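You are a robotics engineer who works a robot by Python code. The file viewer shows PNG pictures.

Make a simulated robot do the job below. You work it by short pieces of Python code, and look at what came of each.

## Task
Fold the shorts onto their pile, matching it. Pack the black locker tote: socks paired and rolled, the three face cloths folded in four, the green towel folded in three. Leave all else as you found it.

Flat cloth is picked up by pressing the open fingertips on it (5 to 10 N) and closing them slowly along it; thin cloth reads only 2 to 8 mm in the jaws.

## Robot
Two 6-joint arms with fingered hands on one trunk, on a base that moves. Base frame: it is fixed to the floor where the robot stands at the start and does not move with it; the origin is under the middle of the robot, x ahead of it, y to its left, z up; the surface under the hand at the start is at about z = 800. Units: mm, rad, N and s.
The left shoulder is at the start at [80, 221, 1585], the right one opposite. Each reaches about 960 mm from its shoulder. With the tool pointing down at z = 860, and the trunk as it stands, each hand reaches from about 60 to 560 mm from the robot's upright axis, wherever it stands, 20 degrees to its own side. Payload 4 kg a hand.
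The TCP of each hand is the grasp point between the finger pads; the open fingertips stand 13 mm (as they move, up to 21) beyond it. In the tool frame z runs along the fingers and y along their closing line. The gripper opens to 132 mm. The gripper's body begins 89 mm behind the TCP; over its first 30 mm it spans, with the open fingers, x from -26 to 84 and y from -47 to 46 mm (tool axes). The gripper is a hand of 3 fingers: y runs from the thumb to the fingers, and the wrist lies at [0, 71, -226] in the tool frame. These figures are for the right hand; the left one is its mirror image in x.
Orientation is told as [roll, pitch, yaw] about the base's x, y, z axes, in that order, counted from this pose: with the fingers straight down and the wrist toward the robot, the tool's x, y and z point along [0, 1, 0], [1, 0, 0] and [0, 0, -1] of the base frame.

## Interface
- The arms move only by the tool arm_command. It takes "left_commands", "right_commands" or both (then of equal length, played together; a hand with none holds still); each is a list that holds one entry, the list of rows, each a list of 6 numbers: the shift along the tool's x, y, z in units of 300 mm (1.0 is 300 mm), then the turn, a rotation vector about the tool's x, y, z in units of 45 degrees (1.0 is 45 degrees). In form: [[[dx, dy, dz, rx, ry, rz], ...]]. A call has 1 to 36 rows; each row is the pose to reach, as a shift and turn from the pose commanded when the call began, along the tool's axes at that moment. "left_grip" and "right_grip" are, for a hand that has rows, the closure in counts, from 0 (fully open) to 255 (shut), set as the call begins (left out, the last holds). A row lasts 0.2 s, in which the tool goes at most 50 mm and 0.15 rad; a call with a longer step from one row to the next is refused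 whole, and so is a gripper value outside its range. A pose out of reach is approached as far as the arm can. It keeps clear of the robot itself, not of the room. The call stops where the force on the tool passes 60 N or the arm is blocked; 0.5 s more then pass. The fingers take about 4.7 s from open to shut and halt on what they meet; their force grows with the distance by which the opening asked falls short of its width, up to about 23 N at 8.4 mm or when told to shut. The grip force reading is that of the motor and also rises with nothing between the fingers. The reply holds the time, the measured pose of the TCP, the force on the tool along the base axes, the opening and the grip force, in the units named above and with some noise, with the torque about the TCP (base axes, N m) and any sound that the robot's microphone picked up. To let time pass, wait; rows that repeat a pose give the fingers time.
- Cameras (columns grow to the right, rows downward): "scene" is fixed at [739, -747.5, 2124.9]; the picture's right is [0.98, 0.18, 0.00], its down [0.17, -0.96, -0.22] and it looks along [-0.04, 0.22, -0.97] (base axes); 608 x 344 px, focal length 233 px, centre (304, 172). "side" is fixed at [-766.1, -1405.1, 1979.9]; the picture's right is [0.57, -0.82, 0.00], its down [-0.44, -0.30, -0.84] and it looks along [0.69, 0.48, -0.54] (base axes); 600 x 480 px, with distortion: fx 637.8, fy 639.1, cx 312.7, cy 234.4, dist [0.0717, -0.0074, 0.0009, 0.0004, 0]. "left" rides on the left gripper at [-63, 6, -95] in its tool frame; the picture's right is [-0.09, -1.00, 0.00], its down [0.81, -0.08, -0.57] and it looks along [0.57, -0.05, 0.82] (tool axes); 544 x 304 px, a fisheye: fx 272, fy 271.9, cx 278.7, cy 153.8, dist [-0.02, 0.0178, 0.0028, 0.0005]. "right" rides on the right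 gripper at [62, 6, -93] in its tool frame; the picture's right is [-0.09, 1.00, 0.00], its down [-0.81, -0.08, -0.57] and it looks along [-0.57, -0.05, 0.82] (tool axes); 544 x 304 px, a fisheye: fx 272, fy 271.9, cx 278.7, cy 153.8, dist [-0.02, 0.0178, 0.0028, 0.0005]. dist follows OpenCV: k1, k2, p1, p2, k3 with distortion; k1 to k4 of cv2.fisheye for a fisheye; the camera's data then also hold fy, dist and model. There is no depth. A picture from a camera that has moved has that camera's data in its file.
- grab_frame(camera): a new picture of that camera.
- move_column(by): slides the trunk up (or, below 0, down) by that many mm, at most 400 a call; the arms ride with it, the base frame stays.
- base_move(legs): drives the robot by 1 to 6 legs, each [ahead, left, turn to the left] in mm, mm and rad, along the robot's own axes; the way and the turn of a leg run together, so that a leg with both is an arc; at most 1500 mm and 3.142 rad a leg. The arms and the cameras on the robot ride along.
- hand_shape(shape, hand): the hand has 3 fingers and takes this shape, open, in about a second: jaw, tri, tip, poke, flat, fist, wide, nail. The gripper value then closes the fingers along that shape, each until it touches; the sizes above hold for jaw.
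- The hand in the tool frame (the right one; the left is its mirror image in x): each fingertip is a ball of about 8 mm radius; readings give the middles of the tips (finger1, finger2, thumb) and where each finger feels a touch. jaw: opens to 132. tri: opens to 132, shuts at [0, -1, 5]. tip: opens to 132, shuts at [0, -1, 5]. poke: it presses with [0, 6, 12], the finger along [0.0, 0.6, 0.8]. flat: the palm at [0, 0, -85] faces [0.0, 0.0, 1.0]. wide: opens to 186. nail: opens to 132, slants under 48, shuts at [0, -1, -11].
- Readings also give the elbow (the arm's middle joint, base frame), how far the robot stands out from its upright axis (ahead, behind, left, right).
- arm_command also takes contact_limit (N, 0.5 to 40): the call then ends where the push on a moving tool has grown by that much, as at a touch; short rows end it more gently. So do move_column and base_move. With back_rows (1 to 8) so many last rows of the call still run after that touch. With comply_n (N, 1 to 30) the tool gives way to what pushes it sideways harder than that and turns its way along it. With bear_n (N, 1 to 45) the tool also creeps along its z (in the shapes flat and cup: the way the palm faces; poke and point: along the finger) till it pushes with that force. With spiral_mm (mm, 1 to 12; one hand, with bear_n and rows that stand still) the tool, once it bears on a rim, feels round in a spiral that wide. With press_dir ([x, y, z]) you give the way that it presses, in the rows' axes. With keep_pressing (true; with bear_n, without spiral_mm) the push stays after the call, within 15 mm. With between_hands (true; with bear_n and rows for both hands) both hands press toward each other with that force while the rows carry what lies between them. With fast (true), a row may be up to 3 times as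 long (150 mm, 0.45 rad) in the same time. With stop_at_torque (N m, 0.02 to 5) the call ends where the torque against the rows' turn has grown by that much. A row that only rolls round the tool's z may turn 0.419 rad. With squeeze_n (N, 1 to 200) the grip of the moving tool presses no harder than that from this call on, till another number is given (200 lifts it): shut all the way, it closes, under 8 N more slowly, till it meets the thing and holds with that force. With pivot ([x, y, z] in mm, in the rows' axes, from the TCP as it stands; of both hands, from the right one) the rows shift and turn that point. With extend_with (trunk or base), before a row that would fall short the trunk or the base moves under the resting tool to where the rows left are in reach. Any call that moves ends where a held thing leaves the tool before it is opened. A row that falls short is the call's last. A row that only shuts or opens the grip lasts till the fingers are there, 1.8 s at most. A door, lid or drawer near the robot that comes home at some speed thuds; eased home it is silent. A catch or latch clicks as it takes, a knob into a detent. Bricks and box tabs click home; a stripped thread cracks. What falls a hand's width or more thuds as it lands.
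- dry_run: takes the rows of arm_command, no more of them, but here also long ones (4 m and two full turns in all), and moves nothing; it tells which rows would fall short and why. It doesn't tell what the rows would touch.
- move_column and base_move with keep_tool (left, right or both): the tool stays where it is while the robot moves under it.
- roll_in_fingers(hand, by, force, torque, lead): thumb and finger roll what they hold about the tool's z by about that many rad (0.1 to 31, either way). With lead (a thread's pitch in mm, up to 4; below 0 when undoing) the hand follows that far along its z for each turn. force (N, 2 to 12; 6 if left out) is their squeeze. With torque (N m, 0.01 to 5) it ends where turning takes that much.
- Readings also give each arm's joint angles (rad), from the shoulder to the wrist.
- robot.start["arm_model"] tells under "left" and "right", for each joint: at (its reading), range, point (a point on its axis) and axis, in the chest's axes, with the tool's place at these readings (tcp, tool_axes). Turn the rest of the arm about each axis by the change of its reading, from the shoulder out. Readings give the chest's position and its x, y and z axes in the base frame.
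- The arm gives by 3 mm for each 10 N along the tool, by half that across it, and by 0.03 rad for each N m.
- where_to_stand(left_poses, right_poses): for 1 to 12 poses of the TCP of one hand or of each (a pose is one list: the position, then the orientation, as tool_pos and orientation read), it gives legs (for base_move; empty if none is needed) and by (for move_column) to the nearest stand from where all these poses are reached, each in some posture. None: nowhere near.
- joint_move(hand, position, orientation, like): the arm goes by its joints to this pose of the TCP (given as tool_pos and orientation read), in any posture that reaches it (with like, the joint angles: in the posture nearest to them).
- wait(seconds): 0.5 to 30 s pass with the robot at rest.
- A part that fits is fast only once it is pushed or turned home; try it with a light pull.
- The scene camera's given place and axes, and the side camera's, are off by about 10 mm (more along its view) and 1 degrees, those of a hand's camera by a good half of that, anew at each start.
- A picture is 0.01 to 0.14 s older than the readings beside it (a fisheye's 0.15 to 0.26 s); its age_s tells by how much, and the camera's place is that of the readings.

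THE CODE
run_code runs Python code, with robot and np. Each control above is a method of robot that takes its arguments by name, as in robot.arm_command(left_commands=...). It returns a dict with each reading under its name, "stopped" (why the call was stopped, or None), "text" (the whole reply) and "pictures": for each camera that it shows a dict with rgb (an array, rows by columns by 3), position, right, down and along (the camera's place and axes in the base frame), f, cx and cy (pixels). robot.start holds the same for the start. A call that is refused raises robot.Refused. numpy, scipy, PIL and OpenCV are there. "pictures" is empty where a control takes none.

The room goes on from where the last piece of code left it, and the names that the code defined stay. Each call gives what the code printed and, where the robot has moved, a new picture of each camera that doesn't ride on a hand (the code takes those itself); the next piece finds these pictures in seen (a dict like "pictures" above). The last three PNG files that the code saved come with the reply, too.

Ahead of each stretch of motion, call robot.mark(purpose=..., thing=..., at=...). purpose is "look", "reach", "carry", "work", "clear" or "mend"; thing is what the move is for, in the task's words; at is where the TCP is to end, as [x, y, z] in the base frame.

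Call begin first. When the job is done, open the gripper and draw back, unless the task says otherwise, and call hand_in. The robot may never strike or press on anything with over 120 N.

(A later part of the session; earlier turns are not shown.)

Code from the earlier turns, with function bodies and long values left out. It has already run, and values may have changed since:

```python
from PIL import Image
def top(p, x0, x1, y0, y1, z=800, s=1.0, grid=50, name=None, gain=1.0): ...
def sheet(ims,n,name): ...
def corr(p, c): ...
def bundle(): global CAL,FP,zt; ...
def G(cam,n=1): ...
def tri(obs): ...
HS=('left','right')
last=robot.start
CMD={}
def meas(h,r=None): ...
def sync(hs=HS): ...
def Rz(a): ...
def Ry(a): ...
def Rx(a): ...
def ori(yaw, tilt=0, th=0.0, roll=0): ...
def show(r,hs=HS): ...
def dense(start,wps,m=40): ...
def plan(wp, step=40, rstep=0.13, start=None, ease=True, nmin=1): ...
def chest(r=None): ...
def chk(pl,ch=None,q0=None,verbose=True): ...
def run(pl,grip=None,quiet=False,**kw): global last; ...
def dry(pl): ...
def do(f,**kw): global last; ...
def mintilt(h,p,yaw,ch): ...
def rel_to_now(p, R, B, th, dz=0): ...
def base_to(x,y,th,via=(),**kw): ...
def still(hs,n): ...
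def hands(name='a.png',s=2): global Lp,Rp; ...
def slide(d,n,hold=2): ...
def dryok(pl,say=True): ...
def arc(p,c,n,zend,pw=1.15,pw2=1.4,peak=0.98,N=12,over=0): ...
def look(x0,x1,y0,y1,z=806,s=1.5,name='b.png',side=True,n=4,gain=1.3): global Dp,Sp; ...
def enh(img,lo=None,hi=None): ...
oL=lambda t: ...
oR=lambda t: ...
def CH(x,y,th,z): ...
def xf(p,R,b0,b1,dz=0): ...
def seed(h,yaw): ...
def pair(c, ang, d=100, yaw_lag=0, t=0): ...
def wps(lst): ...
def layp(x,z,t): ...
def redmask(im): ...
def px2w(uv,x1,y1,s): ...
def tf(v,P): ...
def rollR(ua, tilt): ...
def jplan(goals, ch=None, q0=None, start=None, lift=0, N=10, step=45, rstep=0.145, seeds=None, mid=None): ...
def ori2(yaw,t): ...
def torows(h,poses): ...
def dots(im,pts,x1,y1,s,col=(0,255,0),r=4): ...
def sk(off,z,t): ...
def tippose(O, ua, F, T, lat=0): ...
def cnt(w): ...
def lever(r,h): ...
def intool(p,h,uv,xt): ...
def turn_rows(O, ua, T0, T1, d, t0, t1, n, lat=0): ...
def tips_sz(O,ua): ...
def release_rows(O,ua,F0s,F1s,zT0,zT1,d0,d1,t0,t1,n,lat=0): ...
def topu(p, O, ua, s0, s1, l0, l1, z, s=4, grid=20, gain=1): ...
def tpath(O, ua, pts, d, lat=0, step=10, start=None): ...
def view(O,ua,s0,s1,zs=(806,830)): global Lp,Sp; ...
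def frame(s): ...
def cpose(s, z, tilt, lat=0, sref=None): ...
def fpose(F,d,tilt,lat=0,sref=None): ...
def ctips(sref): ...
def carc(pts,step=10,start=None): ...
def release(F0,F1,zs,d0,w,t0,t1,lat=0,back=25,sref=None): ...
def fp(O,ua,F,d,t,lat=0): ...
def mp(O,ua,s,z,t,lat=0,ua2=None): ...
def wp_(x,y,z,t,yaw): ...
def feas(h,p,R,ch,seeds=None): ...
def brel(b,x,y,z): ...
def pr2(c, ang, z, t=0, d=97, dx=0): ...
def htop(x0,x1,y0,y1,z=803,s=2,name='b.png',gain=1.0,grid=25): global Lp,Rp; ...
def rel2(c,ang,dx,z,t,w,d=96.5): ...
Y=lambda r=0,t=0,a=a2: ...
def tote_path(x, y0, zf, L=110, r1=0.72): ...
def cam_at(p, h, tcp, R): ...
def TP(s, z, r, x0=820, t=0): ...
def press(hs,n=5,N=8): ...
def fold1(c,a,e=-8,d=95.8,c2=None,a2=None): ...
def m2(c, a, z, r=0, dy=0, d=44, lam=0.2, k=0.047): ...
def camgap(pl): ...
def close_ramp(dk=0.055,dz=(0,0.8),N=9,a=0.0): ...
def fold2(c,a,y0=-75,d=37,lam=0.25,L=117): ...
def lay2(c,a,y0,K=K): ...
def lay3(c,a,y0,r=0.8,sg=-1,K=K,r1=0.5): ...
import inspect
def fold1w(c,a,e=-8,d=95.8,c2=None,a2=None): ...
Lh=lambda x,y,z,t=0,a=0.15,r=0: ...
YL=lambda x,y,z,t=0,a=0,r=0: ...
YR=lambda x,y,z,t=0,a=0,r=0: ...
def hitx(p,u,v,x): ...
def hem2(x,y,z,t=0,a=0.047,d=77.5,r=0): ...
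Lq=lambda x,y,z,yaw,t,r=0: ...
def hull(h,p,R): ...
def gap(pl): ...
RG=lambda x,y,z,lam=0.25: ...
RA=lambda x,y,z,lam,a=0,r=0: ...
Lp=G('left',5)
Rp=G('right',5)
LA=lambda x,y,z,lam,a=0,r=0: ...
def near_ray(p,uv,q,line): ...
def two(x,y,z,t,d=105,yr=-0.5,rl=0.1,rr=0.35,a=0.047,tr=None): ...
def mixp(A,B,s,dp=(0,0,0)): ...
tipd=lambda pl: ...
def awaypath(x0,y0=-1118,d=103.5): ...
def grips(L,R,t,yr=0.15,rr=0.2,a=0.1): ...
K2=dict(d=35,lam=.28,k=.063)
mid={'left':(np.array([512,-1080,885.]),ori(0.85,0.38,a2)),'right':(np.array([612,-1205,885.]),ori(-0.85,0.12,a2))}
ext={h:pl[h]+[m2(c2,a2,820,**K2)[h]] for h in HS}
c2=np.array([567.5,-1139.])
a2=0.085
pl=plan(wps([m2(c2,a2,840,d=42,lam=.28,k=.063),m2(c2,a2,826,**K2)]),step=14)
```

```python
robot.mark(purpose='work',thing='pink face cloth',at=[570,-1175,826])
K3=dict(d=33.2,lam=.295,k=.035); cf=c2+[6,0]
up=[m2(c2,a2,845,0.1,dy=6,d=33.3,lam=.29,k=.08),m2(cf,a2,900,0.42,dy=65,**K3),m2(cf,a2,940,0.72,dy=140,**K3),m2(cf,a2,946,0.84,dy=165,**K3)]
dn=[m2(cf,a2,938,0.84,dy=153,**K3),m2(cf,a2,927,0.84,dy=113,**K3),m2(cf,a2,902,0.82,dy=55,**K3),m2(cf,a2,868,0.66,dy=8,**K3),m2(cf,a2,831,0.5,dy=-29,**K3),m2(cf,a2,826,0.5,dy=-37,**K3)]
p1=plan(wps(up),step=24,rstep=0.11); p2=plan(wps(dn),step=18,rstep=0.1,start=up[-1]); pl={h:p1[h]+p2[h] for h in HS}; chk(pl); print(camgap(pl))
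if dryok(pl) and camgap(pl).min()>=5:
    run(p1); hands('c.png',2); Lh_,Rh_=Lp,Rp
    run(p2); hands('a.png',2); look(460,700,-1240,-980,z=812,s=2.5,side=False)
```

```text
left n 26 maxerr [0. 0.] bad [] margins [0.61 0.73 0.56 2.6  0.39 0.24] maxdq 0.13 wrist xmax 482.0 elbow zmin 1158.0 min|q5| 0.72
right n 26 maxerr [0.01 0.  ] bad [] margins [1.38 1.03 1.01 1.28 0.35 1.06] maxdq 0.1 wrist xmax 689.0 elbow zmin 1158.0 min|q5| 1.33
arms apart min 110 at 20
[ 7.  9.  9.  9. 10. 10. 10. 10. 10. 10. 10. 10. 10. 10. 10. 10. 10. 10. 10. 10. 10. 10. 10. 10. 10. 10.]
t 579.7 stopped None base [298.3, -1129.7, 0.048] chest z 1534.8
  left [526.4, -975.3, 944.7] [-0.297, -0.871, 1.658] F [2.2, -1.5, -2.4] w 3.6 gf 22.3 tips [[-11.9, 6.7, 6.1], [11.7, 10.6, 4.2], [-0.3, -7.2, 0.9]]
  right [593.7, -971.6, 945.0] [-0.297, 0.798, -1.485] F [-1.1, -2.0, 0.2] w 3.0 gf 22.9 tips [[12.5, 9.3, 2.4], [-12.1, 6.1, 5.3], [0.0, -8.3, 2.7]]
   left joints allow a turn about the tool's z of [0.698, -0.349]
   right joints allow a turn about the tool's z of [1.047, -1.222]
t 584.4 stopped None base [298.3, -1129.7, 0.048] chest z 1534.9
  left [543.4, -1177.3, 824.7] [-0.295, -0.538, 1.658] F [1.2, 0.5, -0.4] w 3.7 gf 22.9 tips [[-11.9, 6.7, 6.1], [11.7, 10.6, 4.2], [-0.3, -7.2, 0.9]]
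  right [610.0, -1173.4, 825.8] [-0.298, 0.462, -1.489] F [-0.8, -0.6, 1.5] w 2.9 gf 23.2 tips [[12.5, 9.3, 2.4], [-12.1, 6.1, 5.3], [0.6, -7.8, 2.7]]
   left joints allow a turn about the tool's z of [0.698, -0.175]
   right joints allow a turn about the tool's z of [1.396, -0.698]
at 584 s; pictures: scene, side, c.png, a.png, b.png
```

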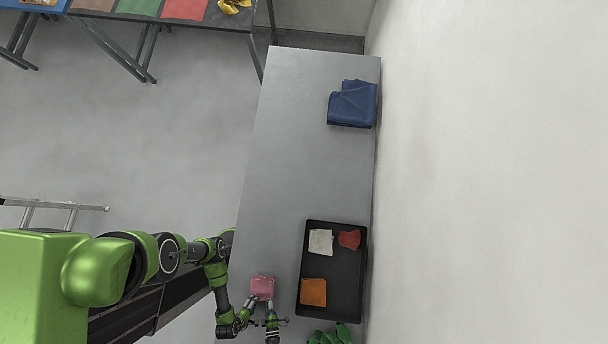

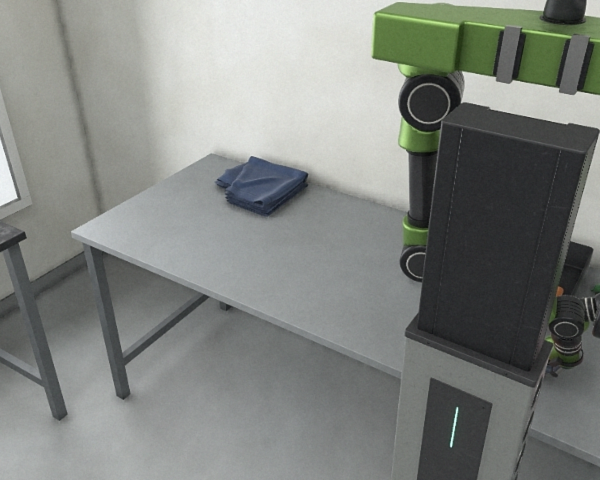

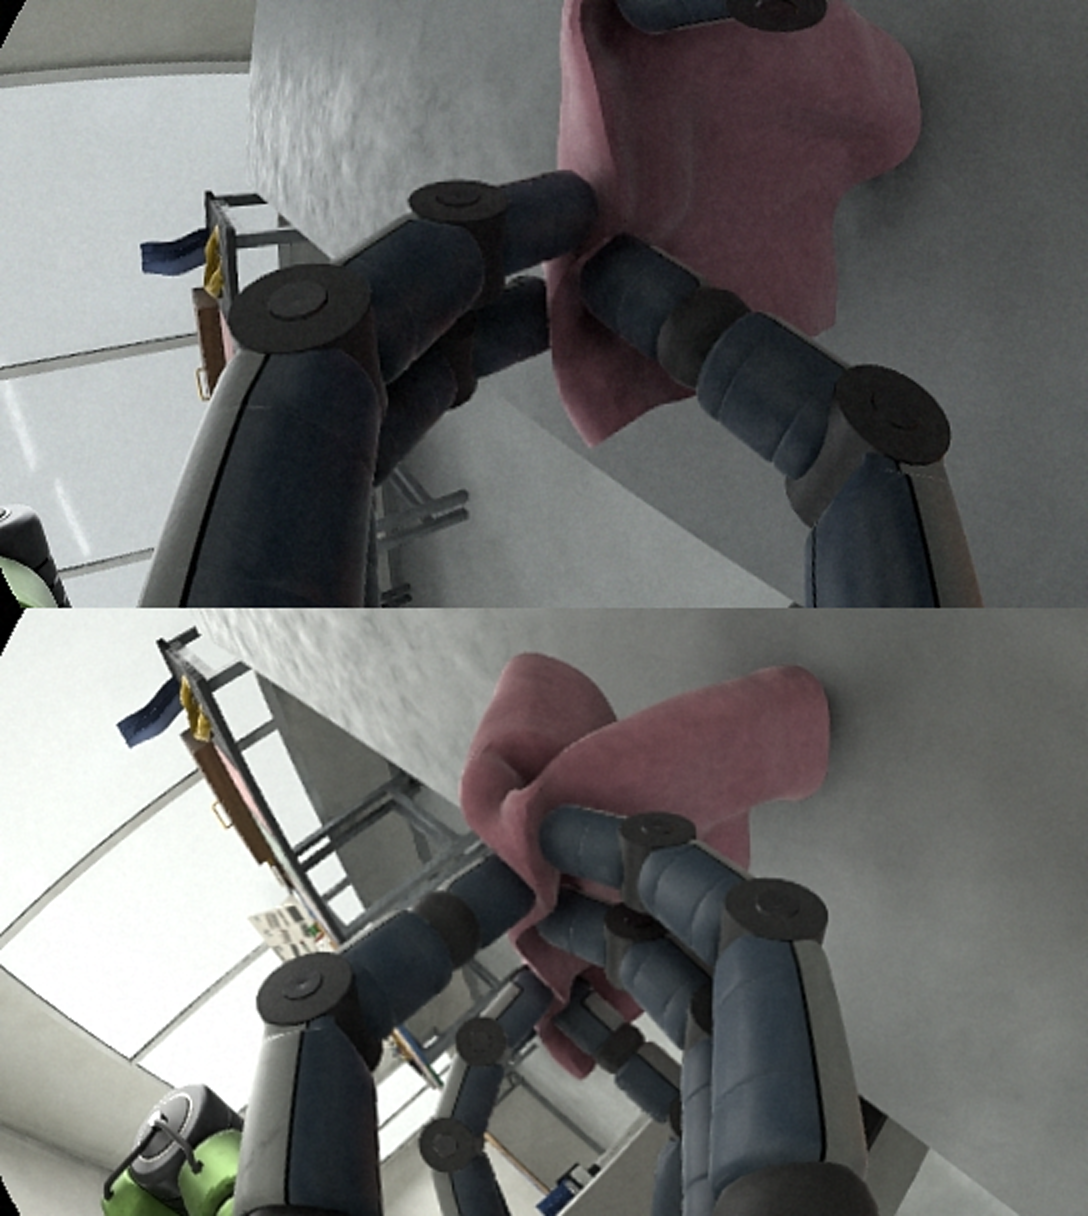

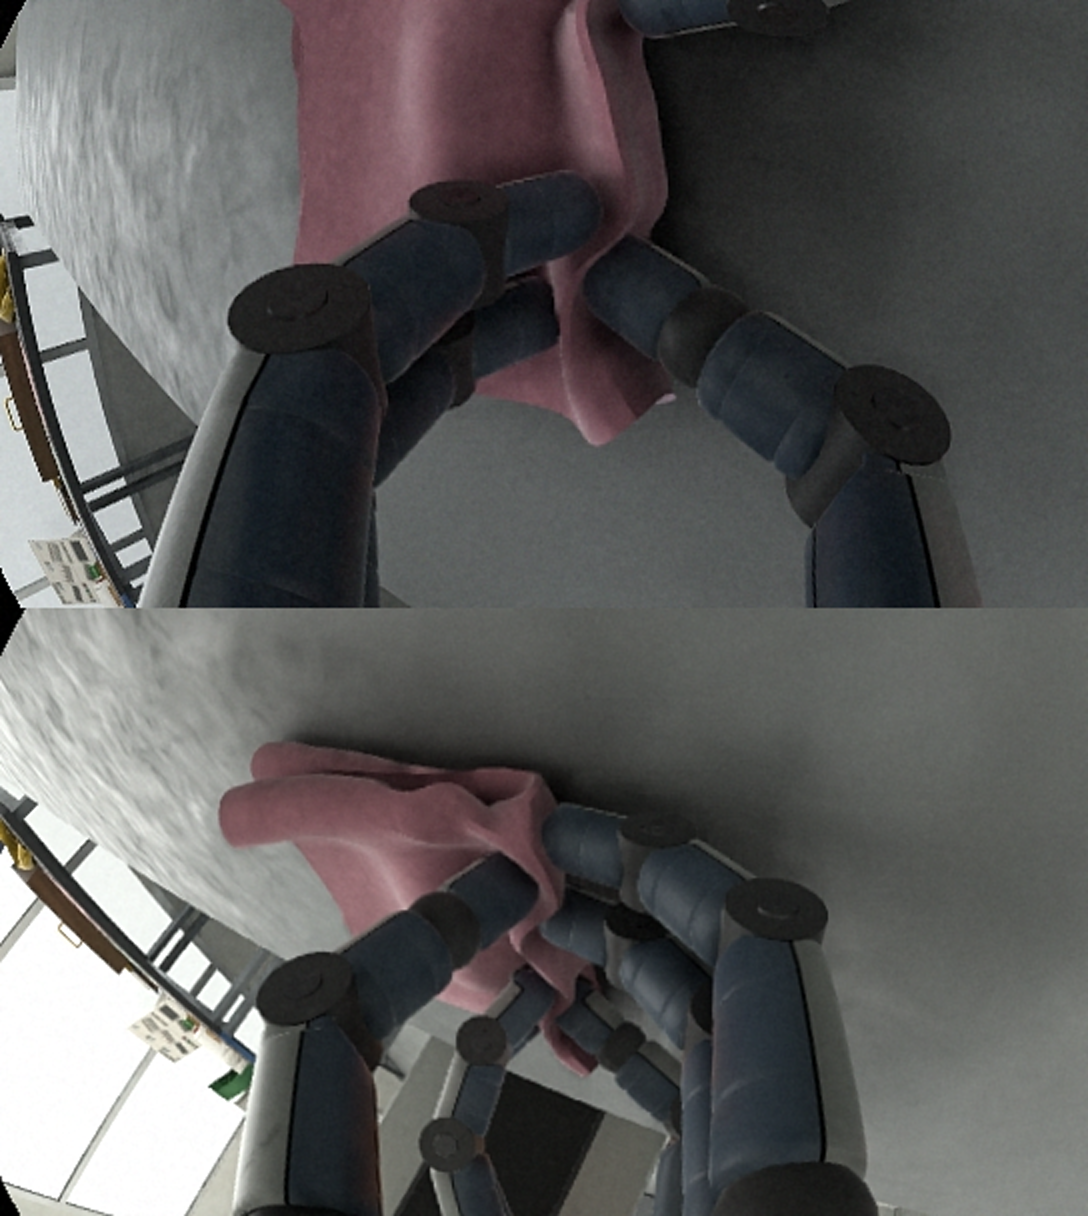

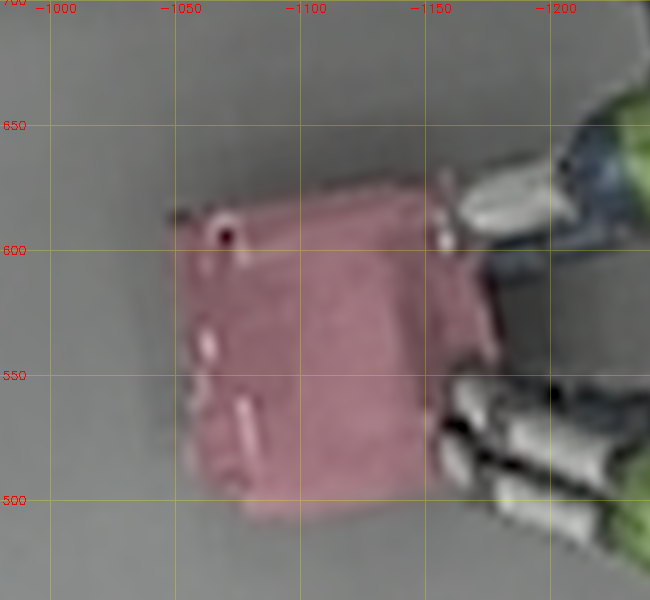

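```python
robot.mark(purpose='clear',thing='pink face cloth',at=[572,-1160,885])
rows=[m2(cf,a2,826+0.7*i,0.5-0.006*i,dy=-37+0.6*i,**K3) for i in range(1,8)]
p2=plan(wps([m2(cf,a2,850,0.36,dy=-40,d=40,lam=.29,k=.03),m2(cf,a2,886,0.15,dy=-15,d=62,lam=.25,k=.03)]),step=16,start=rows[-1],ease=False)
pl=wps(rows); pl={h:pl[h]+p2[h] for h in HS}; chk(pl); print(camgap(pl))
if dryok(pl):
    run(pl,grip={h:cnt(32) for h in HS}); hands('a.png',2); htop(465,675,-1230,-1000,z=812,s=3); look(460,700,-1240,-980,z=812,s=2.5,side=False,name='c.png')
```

```text
left n 12 maxerr [0.02 0.  ] bad [] margins [0.61 0.8  0.7  2.68 0.89 0.24] maxdq 0.1 wrist xmax 482.0 elbow zmin 1158.0 min|q5| 0.96
right n 12 maxerr [0.01 0.  ] bad [] margins [1.59 1.02 0.97 1.74 0.36 1.17] maxdq 0.09 wrist xmax 700.0 elbow zmin 1158.0 min|q5| 1.53
arms apart min 117 at 0
[10. 10. 10. 10. 10. 10. 10. 16. 25. 35. 46. 57.]
t 588.0 stopped None base [298.3, -1129.7, 0.048] chest z 1534.8
  left [512.3, -1157.5, 884.2] [-0.25, -0.176, 1.653] F [-0.2, -0.4, -1.8] w 33.4 gf 0.1 tips [[-11.8, 23.0, 5.6], [12.2, 25.5, 4.4], [-0.8, -24.8, 3.3]]
  right [637.1, -1148.6, 885.4] [-0.249, 0.117, -1.483] F [0.6, 0.1, 0.7] w 34.6 gf 0.1 tips [[12.2, 24.3, 5.1], [-12.2, 24.5, 4.5], [-0.1, -26.7, 4.3]]
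   left joints allow a turn about the tool's z of [1.745, -0.175]
   right joints allow a turn about the tool's z of [1.047, -0.698]
at 588 s; pictures: scene, side, a.png, b.png, c.png
```

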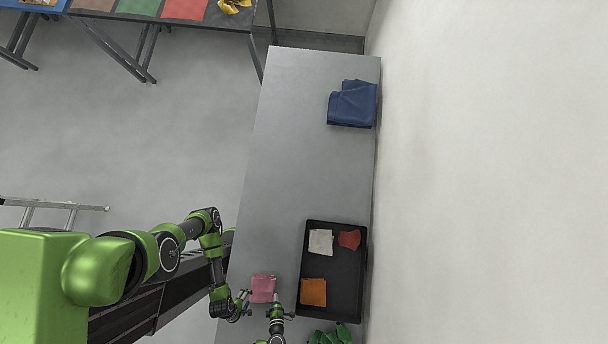

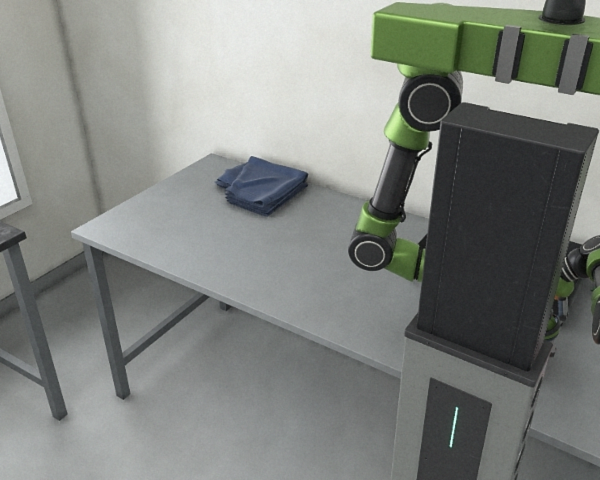

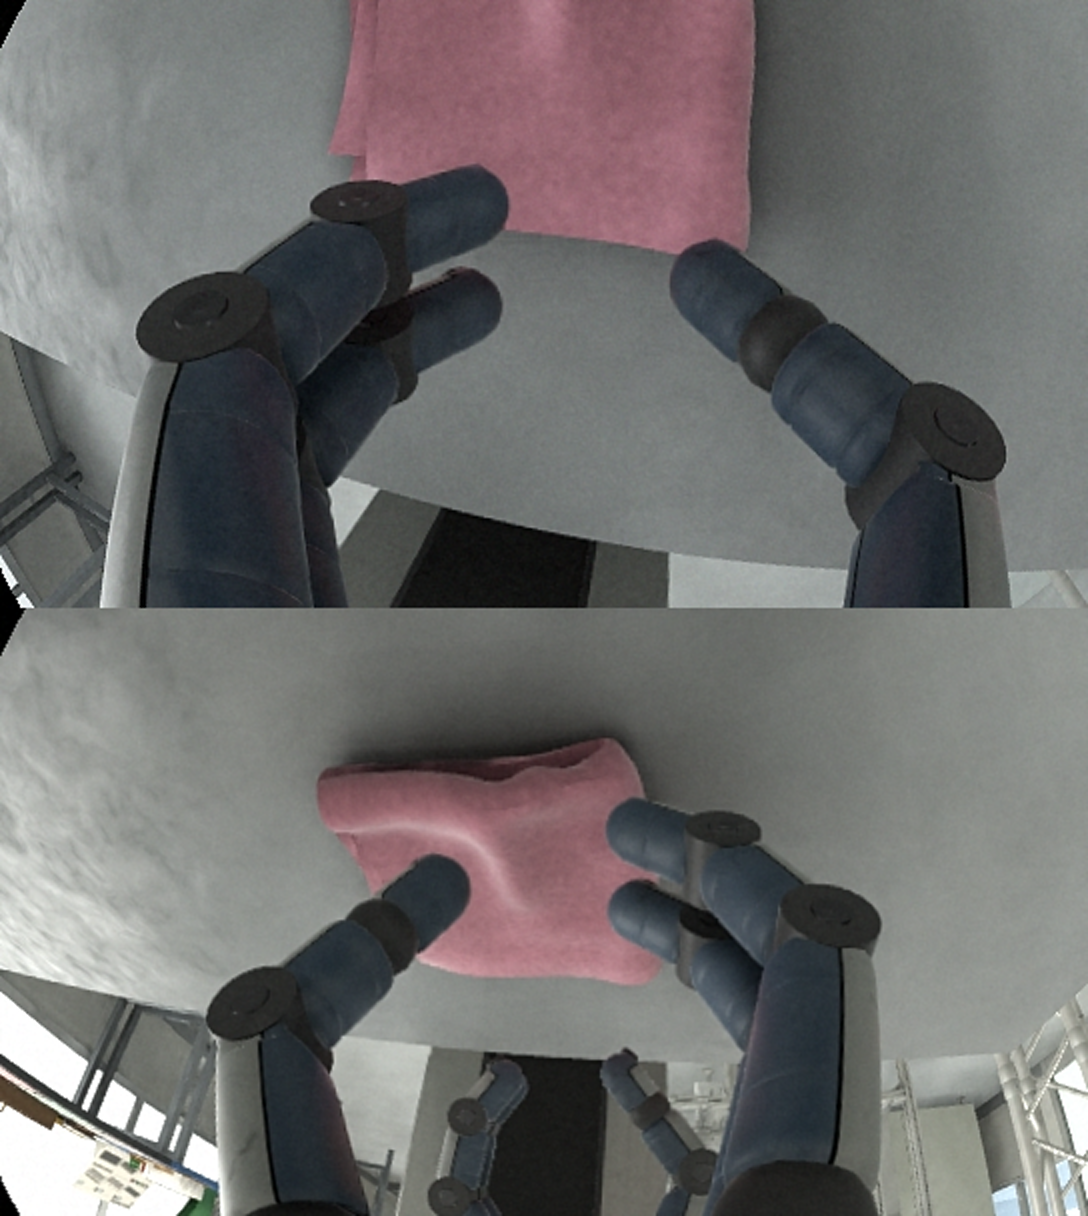

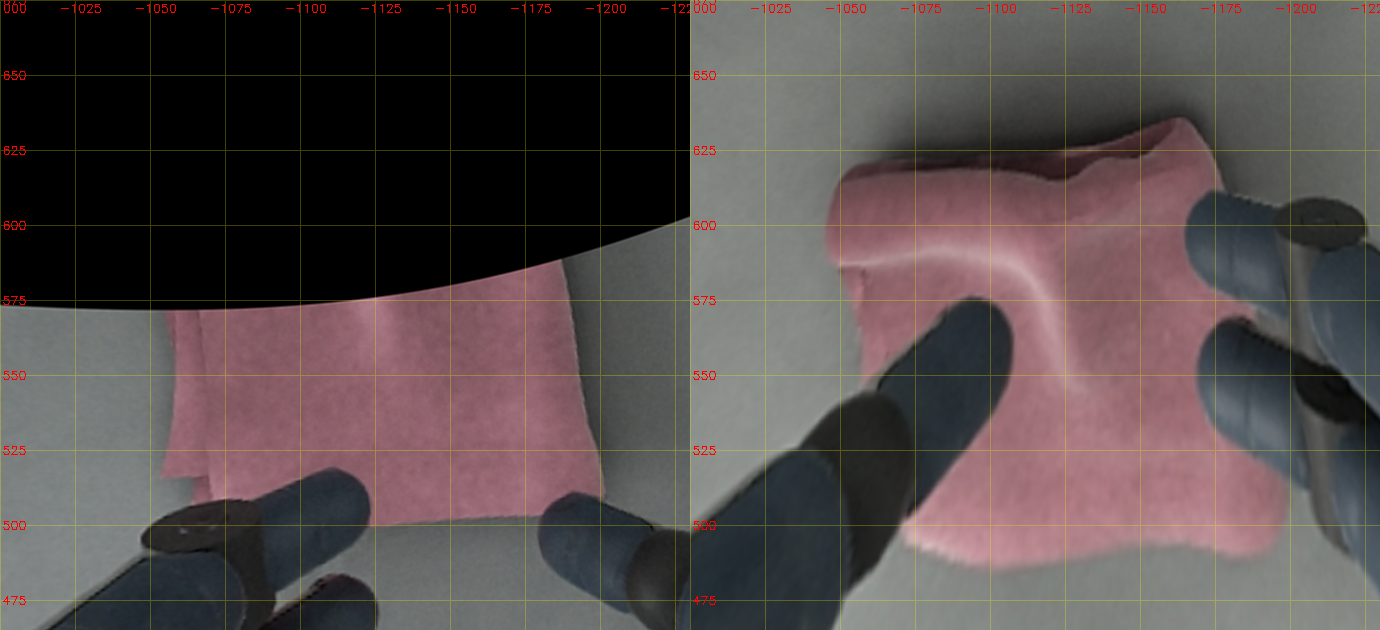

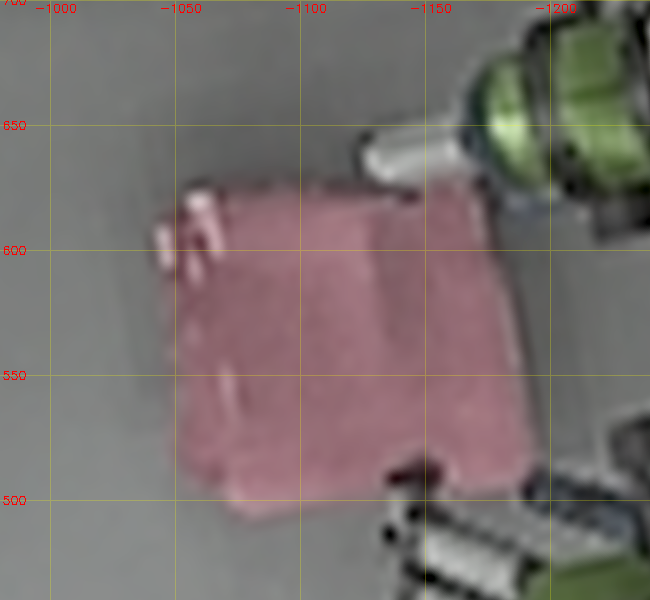

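```python
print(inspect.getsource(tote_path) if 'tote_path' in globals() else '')
for t in (0,0.05,0.1): print(t,feas('left',*Lh(822,-962,830,t,0.047),chest())[0])
print([feas('left',*Lh(800,-962,945,t,0.047),chest())[0] for t in (0.2,0.3,0.4)])
cg=np.array([559,-1126.]); ag=0.09
W={'left':[YL(535,-1142,890,0.14,ag,0.08),YL(557,-1126,868,0.03,ag)],'right':[YR(740,-1240,935,0.12,0.05),YR(885,-1325,985,0.6,0.05)]}
pl=plan(W,step=40); chk(pl); print(gap(pl))
robot.mark(purpose='reach',thing='pink face cloth',at=[559,-1126,825])
if dryok(pl):
    run(pl,grip={'left':cnt(72),'right':cnt(50)}); hands('a.png',2)
    Image.fromarray(top(Lp,465,675,-1230,-1000,z=814,s=3,grid=25)).save('b.png')
```

```text
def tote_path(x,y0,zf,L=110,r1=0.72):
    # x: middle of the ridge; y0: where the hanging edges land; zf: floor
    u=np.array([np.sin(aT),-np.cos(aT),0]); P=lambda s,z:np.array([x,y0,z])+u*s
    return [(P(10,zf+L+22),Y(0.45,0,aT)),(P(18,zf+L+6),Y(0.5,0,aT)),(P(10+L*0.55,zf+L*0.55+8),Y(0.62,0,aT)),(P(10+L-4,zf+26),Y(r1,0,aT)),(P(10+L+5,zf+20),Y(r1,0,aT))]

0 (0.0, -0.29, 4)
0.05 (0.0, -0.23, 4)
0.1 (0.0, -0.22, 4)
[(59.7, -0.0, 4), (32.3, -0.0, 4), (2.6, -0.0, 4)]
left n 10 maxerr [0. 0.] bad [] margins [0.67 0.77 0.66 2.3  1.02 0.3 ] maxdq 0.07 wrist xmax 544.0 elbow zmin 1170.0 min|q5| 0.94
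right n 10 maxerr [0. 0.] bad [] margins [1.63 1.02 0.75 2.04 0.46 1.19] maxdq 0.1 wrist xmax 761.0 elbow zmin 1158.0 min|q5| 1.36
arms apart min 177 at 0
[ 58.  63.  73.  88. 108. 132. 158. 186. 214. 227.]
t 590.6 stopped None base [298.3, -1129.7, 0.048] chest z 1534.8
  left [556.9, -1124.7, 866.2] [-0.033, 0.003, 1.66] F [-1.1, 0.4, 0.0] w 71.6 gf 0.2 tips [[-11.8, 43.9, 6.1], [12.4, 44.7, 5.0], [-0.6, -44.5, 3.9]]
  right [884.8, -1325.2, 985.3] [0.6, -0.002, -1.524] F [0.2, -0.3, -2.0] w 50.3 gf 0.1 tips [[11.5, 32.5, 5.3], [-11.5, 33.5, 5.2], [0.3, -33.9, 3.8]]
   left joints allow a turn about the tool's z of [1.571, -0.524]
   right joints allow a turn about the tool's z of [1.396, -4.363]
at 591 s; pictures: scene, side, a.png, b.png
```

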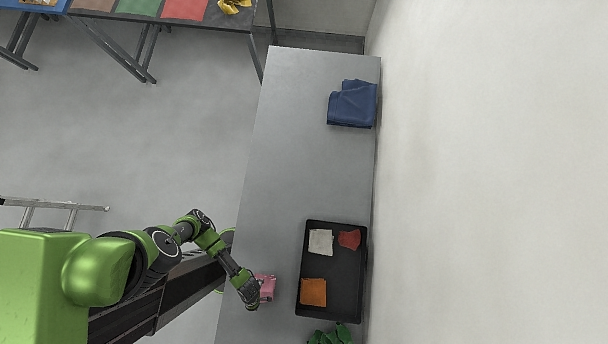

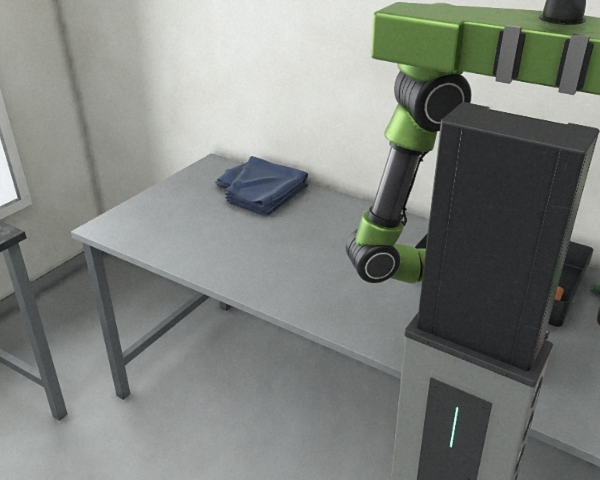

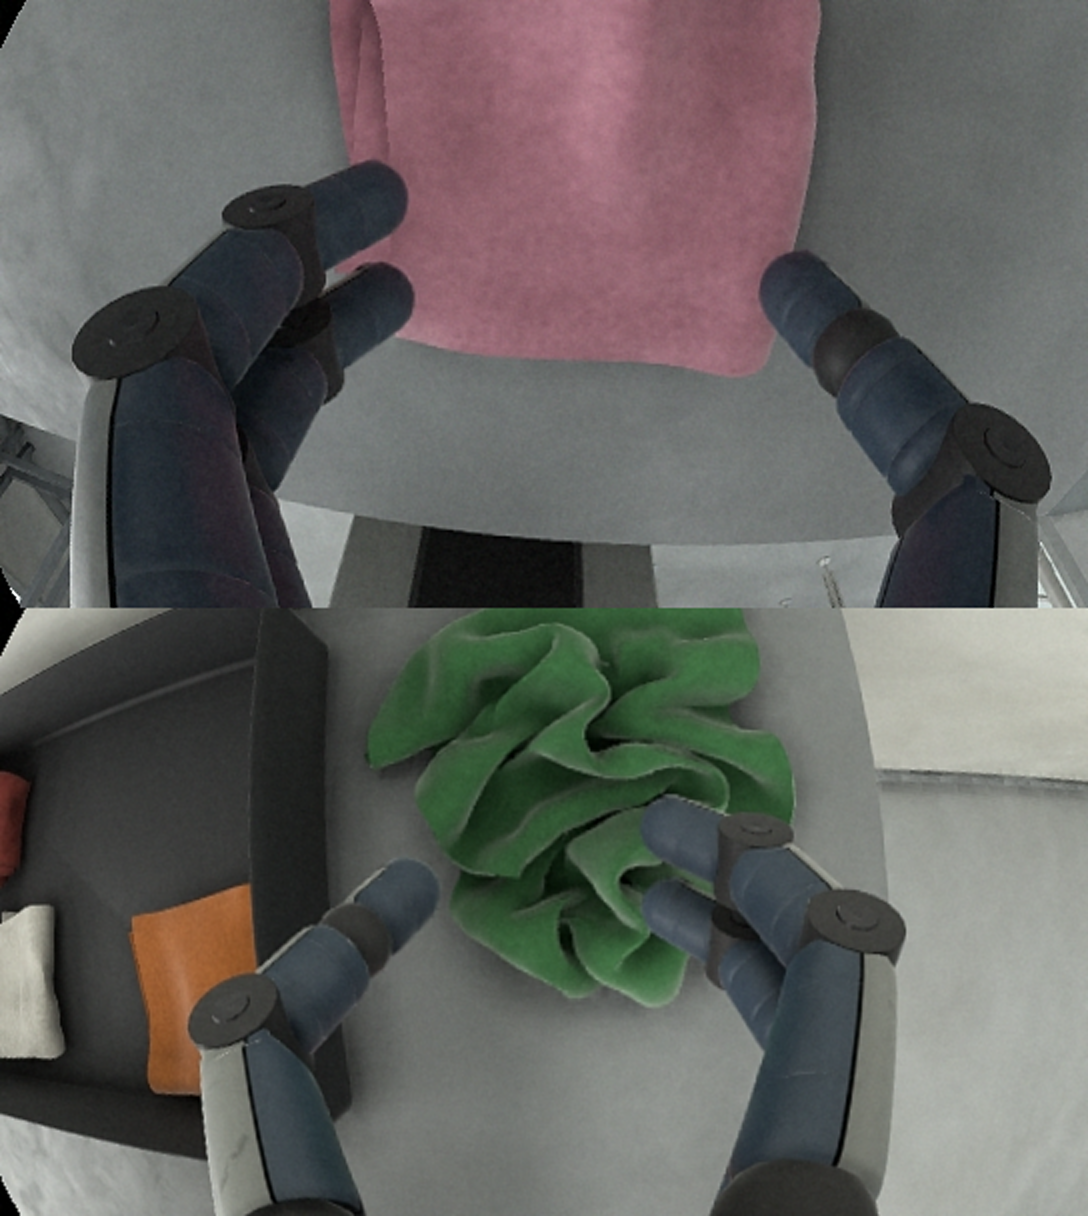

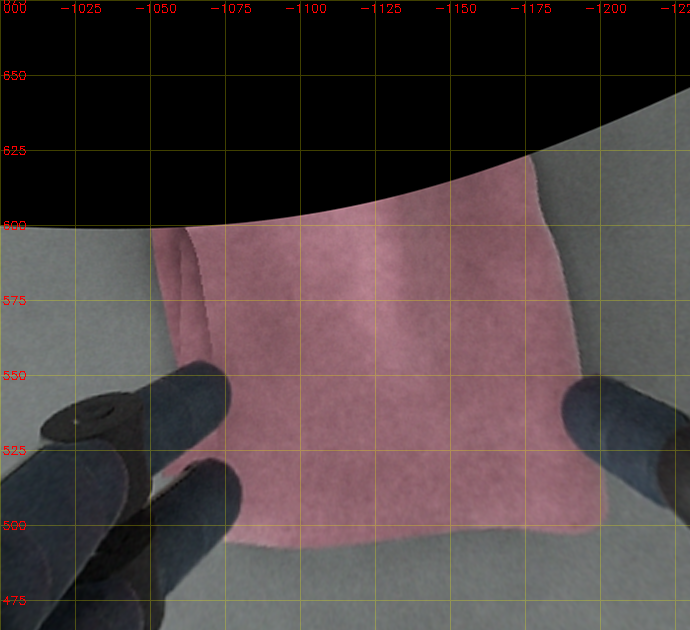

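```python
print(CMD)
show(last)
hands('h.png',2)
```

```text
<lambda> (x, y, z, t=0, a=0.15, r=0)
<lambda> (x, y, z, t=0, a=0, r=0)
<lambda> (x, y, z, t=0, a=0, r=0)
<lambda> (x, y, z, yaw, t, r=0)
<lambda> (x, y, z, lam, a=0, r=0)
<lambda> (x, y, z, lam, a=0, r=0)
{'left': (array([  557., -1126.,   868.]), array([[-0.99550459, -0.08987855,  0.0298741 ],
       [-0.08983811,  0.99595273,  0.00269595],
       [-0.0299955 ,  0.        , -0.99955003]])), 'right': (array([  885., -1325.,   985.]), array([[ 0.82430416,  0.04997917,  0.56393682],
       [ 0.04124959, -0.99875026,  0.02822036],
       [ 0.56464247,  0.        , -0.82533561]]))}
t 590.6 stopped None base [298.3, -1129.7, 0.048] chest z 1534.8
  left [556.9, -1124.7, 866.2] [-0.033, 0.003, 1.66] F [-1.1, 0.4, 0.0] w 71.6 gf 0.2 tips [[-11.8, 43.9, 6.1], [12.4, 44.7, 5.0], [-0.6, -44.5, 3.9]]
  right [884.8, -1325.2, 985.3] [0.6, -0.002, -1.524] F [0.2, -0.3, -2.0] w 50.3 gf 0.1 tips [[11.5, 32.5, 5.3], [-11.5, 33.5, 5.2], [0.3, -33.9, 3.8]]
   left joints allow a turn about the tool's z of [1.571, -0.524]
   right joints allow a turn about the tool's z of [1.396, -4.363]
at 591 s; pictures: h.png
```

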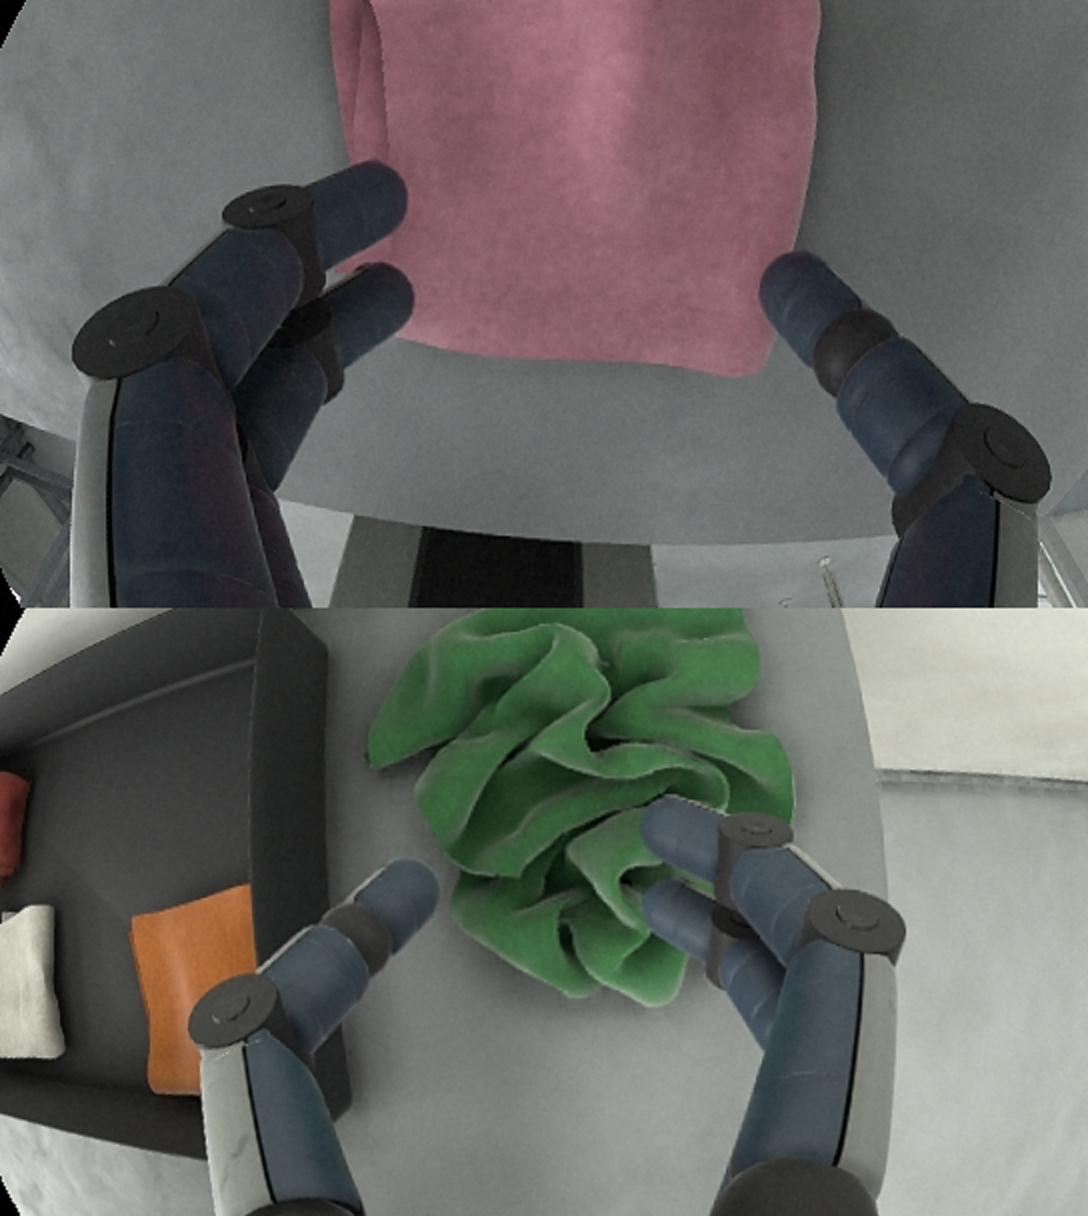

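```python
look(400,1120,-1560,-640,z=810,s=1.3,side=False)
```

```text
at 591 s; pictures: b.png
```

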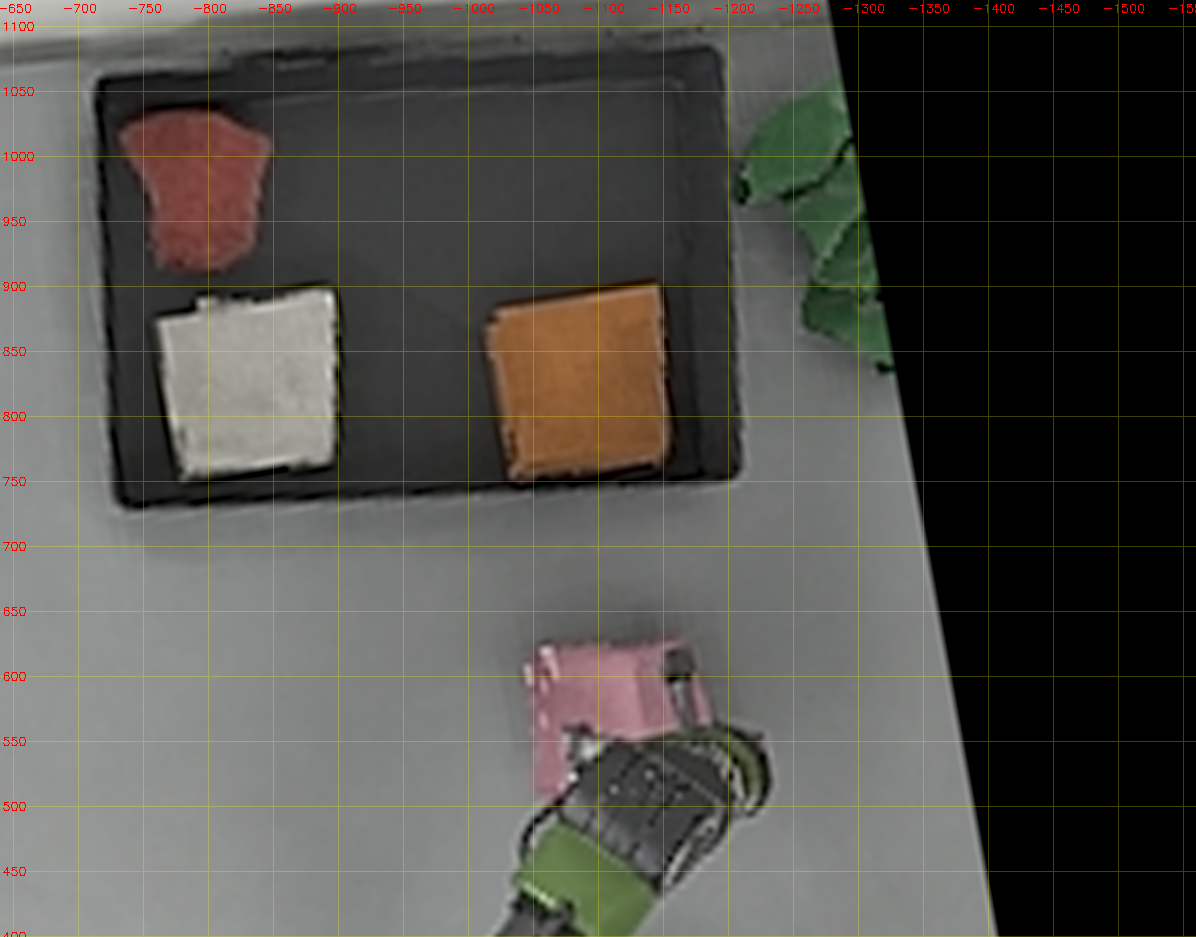

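```python
robot.mark(purpose="reach",thing="pink face cloth",at=[559,-1129,825])
pl=plan({'left':[YL(559,-1129,830,0.02,0.09)]},step=25)
run(pl)
o=press(['left'],n=4,N=7)
hands('h.png',2)
```

```text
t 591.7 stopped None base [298.3, -1129.7, 0.048] chest z 1534.9
  left [558.6, -1127.8, 828.4] [-0.021, 0.002, 1.66] F [-0.9, 0.6, 1.8] w 71.8 gf 0.1 tips [[-11.8, 43.9, 6.1], [12.4, 44.7, 5.0], [-0.6, -44.5, 3.9]]
   left joints allow a turn about the tool's z of [2.094, -0.524]
left at [558.5, -1128.0, 826.0] dF [ 0.3 -0.2  2.1] lever tool x,y -7 23
at 593 s; pictures: scene, side, h.png
```

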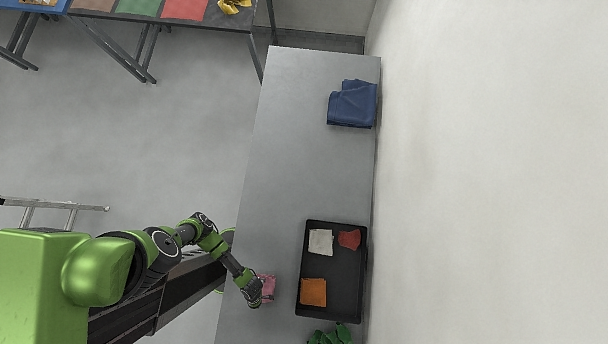

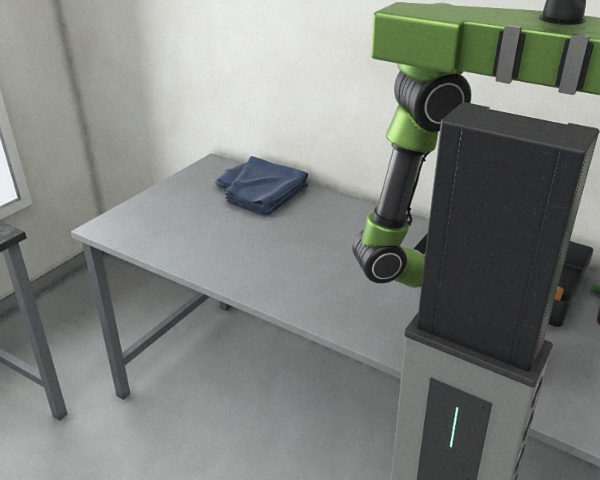

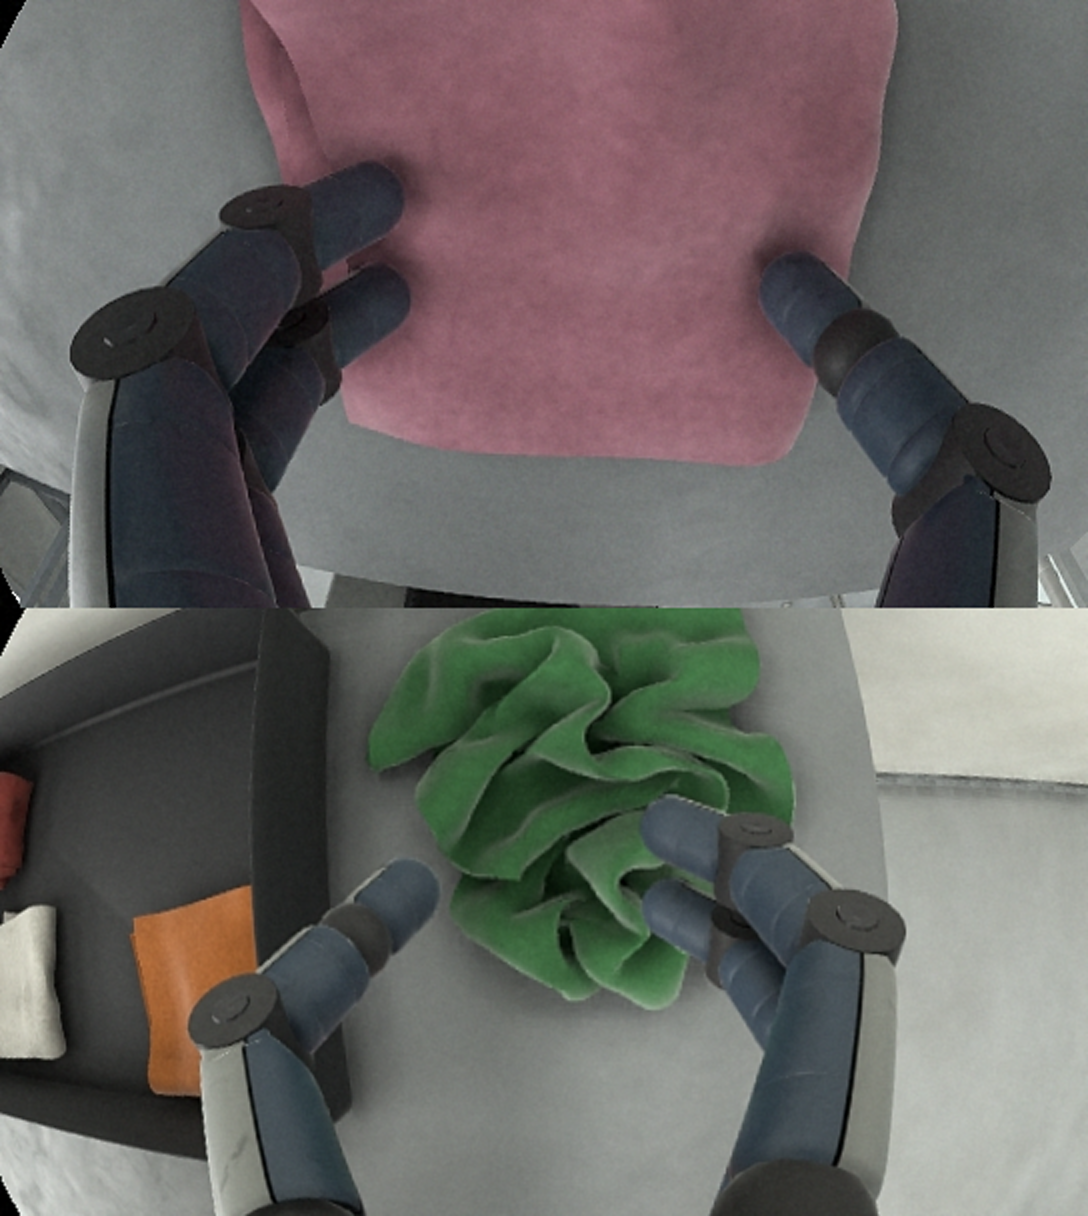

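```python
print(last['left_wrist_force'])
r=run(still(['left'],3),bear_n=6)
r=run(still(['left'],8),grip={'left':255},bear_n=7)
hands('h.png',2)
```

```text
[-0.6, 0.4, 3.9]
t 593.5 stopped None base [298.3, -1129.7, 0.048] chest z 1534.9
  left [558.5, -1127.9, 825.4] [-0.023, -0.002, 1.66] F [-0.9, 0.2, 5.5] w 73.2 gf 0.0 tips [[-11.8, 43.9, 6.1], [12.4, 44.7, 5.0], [0.8, -45.6, 5.3]]
   left_mean force [-0.74, 0.41, 4.69]
   right_mean force [0.19, -0.61, -1.83]
   left joints allow a turn about the tool's z of [2.094, -0.524]
t 598.1 stopped None base [298.3, -1129.7, 0.048] chest z 1534.9
  left [559.3, -1127.9, 823.6] [-0.023, -0.004, 1.66] F [-0.7, 1.8, 6.7] w 23.3 gf 22.4 tips [[-11.5, 23.9, 4.1], [12.1, 25.3, 3.8], [0.0, -8.2, 1.5]]
   left_mean force [-0.51, 1.96, 6.42]
   right_mean force [0.14, -0.57, -1.83]
   left joints allow a turn about the tool's z of [2.094, -0.524]
at 598 s; pictures: scene, side, h.png
```

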